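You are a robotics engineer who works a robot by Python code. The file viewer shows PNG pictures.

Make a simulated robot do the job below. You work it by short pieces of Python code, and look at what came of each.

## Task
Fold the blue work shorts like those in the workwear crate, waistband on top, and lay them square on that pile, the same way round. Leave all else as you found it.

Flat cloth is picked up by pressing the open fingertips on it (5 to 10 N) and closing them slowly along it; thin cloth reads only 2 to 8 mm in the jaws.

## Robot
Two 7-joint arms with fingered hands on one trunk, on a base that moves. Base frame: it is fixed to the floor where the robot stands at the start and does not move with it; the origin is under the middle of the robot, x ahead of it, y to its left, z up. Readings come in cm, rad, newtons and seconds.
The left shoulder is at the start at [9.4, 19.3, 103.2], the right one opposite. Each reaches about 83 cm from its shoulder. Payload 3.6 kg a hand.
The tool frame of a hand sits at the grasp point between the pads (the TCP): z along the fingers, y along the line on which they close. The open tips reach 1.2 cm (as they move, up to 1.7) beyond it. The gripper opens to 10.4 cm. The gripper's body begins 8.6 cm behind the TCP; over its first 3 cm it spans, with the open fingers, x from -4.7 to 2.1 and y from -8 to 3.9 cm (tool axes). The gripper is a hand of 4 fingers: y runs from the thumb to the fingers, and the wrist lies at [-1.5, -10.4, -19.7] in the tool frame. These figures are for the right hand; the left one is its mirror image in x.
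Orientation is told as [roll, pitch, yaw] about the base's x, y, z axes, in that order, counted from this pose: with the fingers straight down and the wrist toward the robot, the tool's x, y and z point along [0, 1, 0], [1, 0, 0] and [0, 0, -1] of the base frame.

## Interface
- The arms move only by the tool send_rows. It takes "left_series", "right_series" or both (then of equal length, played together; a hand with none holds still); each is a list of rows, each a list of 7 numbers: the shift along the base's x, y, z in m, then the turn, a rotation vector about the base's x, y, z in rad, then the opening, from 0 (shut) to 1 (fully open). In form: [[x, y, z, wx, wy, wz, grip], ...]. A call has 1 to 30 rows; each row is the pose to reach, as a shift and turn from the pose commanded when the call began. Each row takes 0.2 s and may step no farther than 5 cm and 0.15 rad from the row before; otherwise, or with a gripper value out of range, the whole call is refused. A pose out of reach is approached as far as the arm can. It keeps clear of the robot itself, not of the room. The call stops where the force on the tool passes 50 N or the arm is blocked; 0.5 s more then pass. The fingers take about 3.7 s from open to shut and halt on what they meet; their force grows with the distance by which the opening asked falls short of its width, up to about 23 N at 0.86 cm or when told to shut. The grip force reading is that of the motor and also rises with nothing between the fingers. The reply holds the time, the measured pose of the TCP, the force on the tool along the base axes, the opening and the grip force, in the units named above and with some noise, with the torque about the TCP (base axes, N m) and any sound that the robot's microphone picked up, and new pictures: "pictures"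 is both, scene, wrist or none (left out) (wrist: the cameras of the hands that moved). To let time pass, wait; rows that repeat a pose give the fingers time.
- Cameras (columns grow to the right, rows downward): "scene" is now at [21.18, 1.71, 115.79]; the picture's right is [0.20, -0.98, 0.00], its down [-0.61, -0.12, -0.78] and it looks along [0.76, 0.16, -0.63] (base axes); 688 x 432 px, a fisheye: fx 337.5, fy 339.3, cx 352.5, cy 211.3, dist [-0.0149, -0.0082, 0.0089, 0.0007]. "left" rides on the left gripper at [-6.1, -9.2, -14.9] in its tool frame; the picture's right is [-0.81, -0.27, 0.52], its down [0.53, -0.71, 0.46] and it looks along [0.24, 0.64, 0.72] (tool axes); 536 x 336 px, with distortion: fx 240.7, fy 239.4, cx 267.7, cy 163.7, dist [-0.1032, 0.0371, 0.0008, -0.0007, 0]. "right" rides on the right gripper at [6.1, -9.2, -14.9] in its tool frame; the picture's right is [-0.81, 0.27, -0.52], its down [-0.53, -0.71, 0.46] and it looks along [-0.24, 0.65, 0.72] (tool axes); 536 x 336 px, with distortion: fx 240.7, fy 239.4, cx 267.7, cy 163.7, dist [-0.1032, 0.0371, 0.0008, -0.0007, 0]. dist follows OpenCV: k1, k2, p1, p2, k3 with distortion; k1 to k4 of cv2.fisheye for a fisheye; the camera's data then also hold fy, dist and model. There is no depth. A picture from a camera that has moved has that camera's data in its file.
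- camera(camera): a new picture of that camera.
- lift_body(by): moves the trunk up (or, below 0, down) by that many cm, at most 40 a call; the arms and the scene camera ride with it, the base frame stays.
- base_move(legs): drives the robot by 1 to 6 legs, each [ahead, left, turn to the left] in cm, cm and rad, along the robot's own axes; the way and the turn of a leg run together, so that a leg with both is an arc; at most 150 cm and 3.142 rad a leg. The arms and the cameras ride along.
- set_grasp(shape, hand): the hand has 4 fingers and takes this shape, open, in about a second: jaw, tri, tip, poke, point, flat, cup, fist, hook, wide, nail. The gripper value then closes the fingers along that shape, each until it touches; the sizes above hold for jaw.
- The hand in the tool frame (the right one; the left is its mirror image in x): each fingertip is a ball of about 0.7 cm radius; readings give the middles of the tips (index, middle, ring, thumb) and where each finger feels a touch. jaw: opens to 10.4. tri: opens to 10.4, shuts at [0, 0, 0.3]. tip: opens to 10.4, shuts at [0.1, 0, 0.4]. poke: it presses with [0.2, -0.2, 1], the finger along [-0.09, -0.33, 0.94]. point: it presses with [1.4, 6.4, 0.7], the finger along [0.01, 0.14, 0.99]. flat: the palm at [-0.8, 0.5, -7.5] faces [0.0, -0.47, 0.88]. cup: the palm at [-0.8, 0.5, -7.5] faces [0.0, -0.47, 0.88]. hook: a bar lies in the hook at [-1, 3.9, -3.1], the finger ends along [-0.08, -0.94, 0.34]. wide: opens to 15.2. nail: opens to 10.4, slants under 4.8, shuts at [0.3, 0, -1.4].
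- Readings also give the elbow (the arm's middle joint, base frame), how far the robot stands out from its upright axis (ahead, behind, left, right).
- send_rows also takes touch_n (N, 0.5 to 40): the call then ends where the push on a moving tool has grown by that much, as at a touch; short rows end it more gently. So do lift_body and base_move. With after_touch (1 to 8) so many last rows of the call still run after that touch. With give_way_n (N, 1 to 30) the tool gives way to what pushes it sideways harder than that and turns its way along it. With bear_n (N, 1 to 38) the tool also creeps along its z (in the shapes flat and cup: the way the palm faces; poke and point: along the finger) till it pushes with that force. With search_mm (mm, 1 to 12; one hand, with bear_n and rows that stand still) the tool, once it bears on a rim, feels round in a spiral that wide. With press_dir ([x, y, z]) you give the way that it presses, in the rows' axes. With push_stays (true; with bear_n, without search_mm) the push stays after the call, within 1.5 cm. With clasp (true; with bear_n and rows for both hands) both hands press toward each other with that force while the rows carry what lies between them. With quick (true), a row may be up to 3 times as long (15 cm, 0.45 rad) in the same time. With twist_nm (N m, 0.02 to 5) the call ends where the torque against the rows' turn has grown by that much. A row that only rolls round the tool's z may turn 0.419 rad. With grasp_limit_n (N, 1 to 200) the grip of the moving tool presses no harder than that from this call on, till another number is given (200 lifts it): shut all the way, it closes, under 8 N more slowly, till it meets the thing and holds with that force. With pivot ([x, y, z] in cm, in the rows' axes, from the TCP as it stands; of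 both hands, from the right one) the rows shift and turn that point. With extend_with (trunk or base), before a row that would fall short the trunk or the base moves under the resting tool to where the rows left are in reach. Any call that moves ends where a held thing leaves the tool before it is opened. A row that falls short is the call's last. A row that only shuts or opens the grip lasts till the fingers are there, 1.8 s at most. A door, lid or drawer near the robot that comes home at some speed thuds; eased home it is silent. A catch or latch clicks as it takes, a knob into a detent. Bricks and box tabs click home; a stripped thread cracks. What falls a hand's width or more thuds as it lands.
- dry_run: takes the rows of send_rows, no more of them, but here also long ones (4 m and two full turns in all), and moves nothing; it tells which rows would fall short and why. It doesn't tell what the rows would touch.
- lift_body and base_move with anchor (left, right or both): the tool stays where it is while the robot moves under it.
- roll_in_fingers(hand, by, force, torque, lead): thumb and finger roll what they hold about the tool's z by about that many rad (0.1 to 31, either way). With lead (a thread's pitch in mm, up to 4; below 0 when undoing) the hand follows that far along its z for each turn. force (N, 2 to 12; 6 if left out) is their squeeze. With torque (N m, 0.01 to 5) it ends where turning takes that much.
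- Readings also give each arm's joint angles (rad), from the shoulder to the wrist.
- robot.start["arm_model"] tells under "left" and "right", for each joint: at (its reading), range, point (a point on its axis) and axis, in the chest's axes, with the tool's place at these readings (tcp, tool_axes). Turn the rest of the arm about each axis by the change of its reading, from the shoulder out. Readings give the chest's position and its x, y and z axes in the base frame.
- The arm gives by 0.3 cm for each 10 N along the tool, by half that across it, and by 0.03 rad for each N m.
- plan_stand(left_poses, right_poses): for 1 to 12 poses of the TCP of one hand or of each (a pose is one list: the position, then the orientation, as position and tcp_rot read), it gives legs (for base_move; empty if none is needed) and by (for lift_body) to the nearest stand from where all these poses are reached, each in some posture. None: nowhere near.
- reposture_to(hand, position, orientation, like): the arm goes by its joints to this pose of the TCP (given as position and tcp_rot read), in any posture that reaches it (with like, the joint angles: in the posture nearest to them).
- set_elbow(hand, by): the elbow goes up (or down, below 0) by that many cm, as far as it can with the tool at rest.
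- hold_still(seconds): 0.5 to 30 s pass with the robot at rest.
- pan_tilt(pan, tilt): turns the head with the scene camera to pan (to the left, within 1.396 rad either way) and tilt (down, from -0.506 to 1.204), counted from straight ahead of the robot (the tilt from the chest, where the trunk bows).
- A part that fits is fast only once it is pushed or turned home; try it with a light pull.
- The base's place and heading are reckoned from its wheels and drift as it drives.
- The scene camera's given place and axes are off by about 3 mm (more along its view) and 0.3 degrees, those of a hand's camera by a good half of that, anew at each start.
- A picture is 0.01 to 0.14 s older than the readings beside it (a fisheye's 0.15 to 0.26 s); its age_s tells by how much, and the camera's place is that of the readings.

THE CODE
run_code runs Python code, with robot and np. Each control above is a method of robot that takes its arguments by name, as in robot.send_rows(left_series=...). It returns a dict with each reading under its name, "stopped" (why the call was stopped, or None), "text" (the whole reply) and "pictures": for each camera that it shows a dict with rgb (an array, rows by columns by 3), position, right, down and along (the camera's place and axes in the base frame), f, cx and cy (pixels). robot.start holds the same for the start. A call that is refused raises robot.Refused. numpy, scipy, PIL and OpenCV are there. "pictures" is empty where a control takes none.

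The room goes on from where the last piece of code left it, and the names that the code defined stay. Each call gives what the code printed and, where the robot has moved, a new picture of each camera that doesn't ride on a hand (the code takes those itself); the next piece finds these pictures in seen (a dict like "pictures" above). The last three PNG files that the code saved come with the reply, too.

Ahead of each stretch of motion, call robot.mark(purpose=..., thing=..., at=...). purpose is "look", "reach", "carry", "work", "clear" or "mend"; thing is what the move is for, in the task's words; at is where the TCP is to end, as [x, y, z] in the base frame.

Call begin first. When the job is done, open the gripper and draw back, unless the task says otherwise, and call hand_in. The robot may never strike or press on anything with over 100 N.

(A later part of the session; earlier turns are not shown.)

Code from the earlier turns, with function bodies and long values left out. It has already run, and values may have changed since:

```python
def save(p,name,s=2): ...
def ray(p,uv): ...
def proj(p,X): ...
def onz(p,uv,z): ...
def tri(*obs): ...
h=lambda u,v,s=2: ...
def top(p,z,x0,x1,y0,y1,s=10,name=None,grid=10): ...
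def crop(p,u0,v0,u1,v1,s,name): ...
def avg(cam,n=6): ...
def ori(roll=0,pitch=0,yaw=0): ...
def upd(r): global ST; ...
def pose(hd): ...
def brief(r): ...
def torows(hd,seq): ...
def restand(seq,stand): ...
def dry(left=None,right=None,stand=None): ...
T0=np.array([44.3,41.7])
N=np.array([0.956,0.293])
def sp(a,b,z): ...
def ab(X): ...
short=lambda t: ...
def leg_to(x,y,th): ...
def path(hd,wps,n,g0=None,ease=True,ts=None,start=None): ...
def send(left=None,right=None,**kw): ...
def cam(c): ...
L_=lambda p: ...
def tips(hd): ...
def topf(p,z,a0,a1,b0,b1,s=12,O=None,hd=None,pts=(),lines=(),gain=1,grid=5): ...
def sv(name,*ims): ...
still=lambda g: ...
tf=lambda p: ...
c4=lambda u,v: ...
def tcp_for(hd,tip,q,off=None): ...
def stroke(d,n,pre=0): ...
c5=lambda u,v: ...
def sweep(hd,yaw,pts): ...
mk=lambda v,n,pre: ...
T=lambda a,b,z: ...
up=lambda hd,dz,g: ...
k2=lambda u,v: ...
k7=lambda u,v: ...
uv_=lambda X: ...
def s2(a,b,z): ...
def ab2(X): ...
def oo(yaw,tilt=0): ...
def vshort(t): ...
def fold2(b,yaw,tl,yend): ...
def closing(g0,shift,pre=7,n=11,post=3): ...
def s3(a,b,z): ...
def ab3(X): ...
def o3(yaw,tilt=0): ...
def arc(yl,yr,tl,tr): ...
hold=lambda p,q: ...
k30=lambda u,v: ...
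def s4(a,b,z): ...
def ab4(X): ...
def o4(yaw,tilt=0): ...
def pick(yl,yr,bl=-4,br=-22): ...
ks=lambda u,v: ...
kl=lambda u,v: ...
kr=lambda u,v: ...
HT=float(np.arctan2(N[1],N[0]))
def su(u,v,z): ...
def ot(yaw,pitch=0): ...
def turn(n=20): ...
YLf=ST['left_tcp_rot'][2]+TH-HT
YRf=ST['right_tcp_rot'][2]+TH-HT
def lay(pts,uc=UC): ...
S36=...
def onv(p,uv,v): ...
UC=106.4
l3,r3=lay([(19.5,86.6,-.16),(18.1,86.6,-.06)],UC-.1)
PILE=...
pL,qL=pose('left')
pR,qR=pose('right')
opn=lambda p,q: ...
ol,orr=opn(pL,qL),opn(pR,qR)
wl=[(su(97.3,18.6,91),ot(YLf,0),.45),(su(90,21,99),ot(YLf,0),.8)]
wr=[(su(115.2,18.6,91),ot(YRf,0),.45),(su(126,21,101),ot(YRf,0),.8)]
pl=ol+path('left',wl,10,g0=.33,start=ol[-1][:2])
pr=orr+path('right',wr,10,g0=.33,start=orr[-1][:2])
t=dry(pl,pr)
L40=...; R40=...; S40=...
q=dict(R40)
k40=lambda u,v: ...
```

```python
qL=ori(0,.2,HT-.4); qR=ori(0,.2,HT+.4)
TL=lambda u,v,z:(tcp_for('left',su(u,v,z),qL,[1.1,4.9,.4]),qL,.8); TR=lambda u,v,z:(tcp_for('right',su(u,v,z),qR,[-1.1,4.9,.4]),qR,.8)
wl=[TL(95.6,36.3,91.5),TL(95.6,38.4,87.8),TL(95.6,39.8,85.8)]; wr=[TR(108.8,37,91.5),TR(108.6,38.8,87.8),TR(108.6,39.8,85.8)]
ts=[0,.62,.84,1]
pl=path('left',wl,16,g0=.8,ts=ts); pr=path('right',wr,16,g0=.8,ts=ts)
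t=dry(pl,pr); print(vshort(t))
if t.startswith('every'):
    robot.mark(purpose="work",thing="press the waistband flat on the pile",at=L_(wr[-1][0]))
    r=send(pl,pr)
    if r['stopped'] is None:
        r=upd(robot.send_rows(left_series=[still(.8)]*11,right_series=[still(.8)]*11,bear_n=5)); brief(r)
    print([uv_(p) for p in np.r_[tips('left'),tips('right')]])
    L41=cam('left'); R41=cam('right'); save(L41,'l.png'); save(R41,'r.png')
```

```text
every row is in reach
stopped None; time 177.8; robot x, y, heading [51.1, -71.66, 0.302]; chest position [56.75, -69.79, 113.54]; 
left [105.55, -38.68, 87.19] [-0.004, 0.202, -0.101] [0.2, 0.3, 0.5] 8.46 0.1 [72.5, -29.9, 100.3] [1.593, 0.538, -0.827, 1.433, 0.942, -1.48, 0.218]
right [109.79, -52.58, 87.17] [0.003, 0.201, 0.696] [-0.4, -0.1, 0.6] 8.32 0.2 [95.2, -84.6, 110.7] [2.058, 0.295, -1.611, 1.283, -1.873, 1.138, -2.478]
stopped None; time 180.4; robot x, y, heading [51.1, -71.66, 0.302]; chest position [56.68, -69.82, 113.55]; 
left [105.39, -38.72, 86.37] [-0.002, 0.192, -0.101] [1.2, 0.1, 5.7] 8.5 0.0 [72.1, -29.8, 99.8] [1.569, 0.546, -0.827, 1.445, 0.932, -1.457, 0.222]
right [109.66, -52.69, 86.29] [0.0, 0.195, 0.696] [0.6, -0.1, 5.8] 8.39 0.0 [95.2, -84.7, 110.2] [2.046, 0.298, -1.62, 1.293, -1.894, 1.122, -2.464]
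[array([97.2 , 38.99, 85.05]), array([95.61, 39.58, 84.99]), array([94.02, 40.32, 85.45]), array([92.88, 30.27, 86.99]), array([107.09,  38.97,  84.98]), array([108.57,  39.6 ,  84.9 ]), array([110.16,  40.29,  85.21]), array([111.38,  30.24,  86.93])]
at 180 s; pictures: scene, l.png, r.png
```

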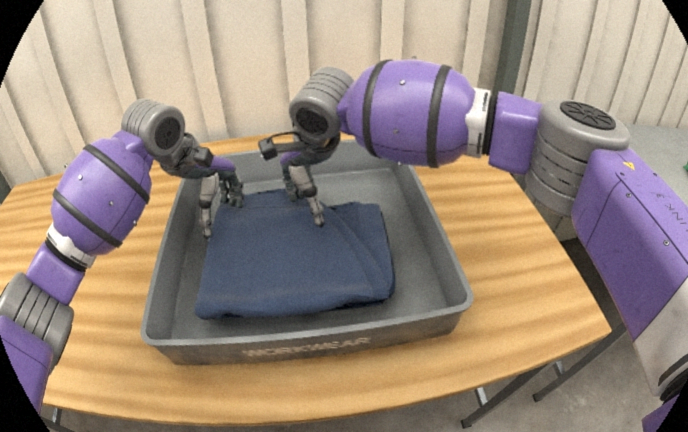

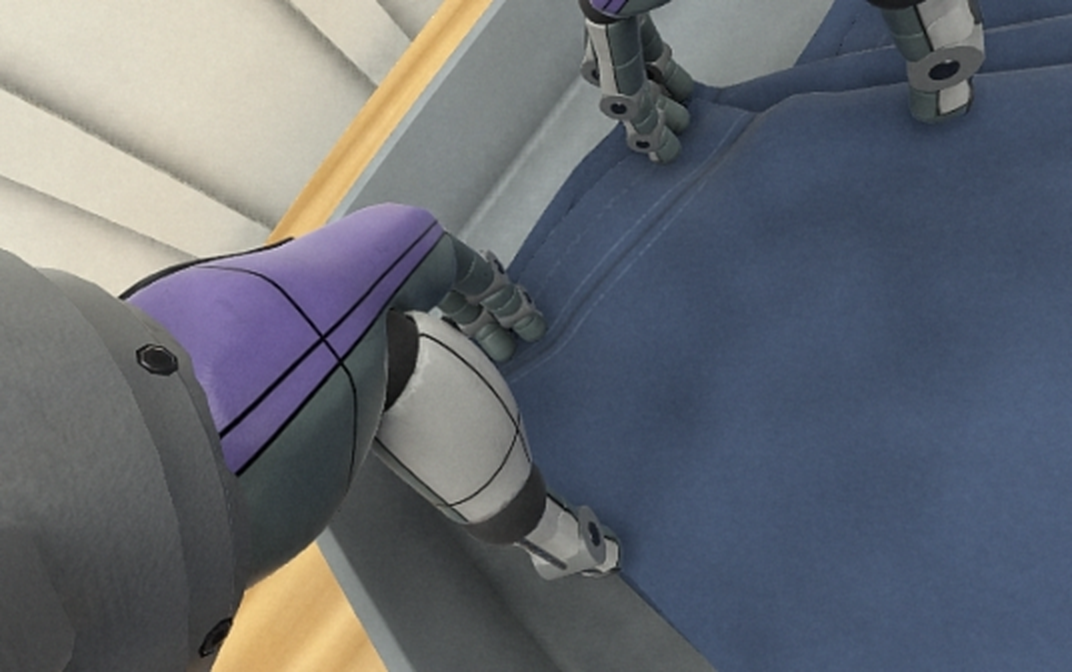

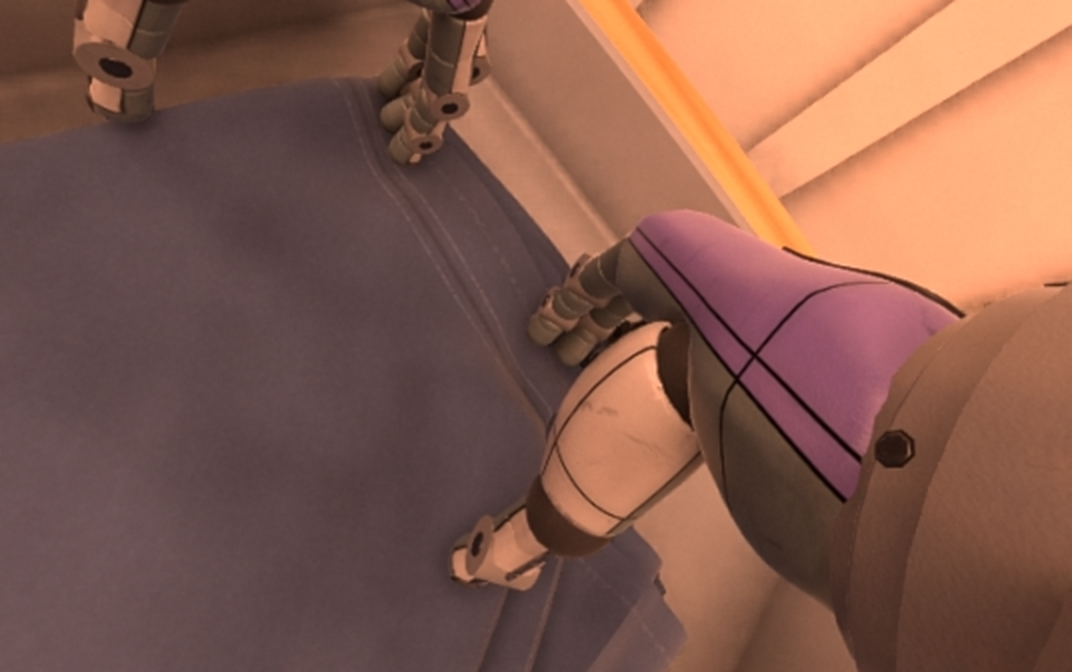

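```python
pL,qL=pose('left'); pR,qR=pose('right')
wl=[(pL+[0,0,6],qL,.85),(su(89,24,104),ot(-.1),1)]; wr=[(pR+[0,0,6],qR,.85),(su(127,24,104),ot(.15),1)]
pl=path('left',wl,14,g0=.8); pr=path('right',wr,14,g0=.8)
t=dry(pl,pr); print(vshort(t))
if t.startswith('every'):
    robot.mark(purpose="clear",thing="draw back from the workwear crate",at=L_(wr[-1][0]))
    r=send(pl,pr)
    S42=avg('scene',4); L42=avg('left',2); R42=avg('right',2)
    crop(S42,130,120,490,380,3,'s.png')
    sv('lr.png',*[np.clip(p['rgb']*1.3,0,255).astype(np.uint8) for p in (L42,R42)])
    sv('a.png',*[topf(p,84.8,84,130,8,54,11,O=T0,hd=HT,gain=1.5,lines=[PILE]) for p in (S42,L42,R42)])
    print('crate rim before/after',[(uv_(onz(S36,h(*a_),88.4)[0])[:2],uv_(onz(S42,b_,88.4)[0])[:2]) for a_,b_ in [((356,703),(143,338)),((893,645),(473,303))]])
```

```text
every row is in reach
stopped None; time 183.8; robot x, y, heading [51.1, -71.66, 0.302]; chest position [56.78, -69.76, 113.55]; 
left [93.27, -36.31, 103.77] [0.007, 0.01, 0.192] [0.5, 0.1, -0.4] 10.3 0.0 [64.8, -22.7, 106.2] [1.693, 0.901, -0.632, 2.094, 1.103, -1.796, 0.747]
right [104.46, -72.73, 103.71] [0.005, 0.005, 0.447] [0.0, 0.3, -0.3] 9.97 0.1 [89.1, -106.01, 116.9] [2.328, 1.012, -1.442, 2.108, -1.836, 1.407, -2.166]
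crate rim before/after [(array([86.52, 10.36]), array([86.59, 10.59])), (array([129.87,  10.74]), array([130.05,  10.97]))]
at 184 s; pictures: scene, s.png, lr.png, a.png
```

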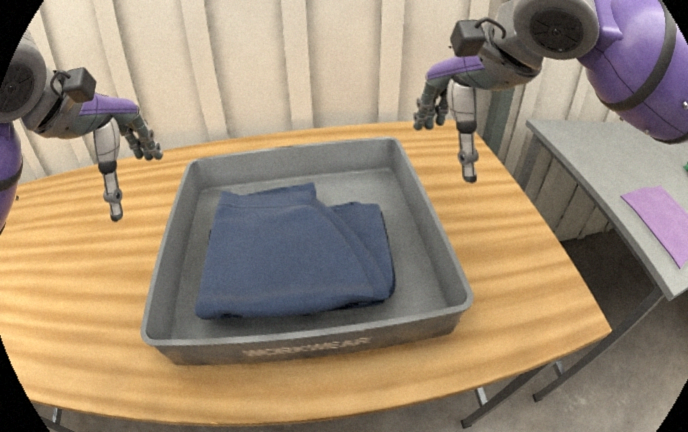

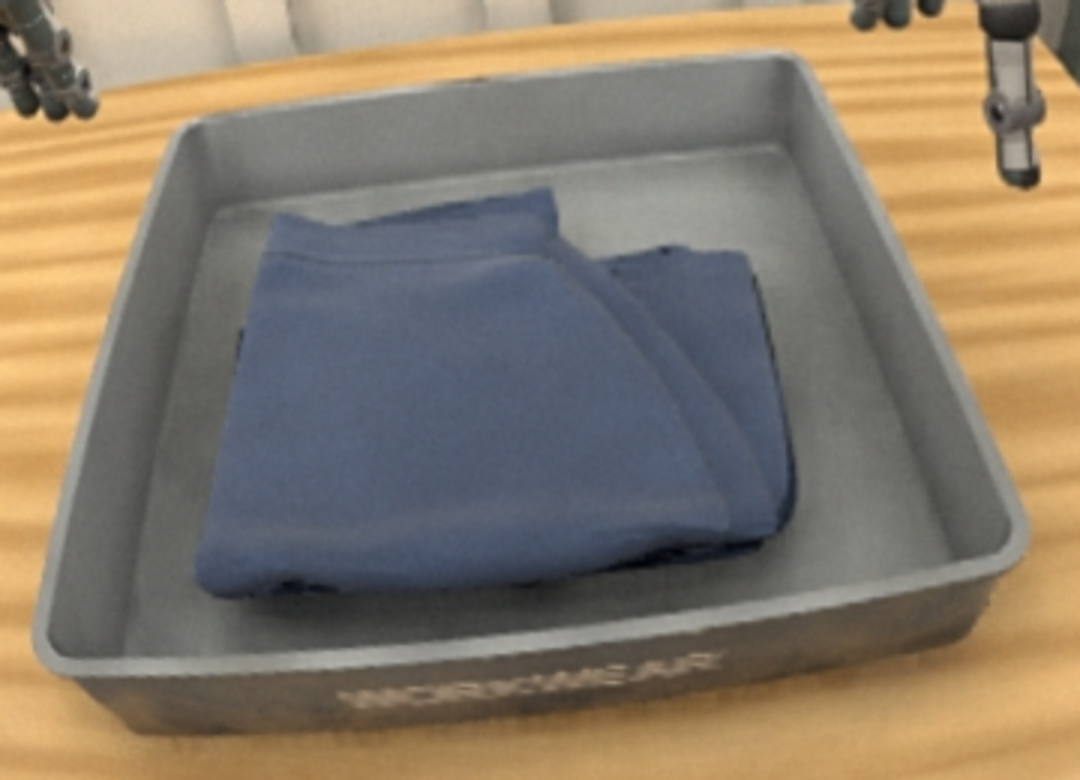

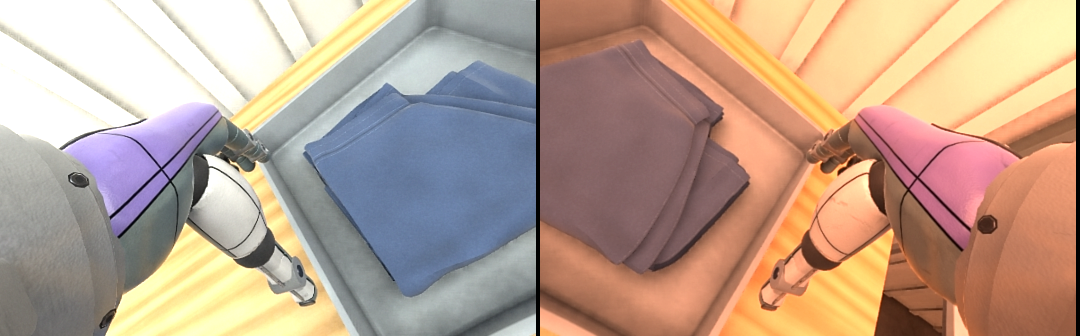

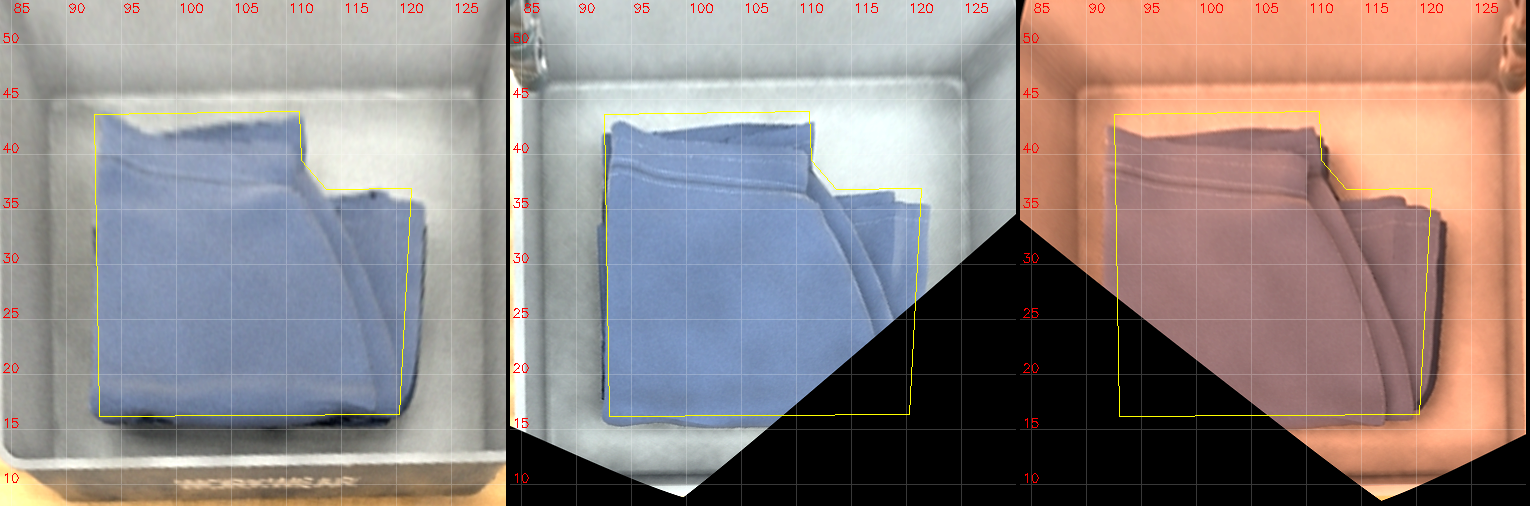

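Request:
hand_in()

```text
Handed in.
```

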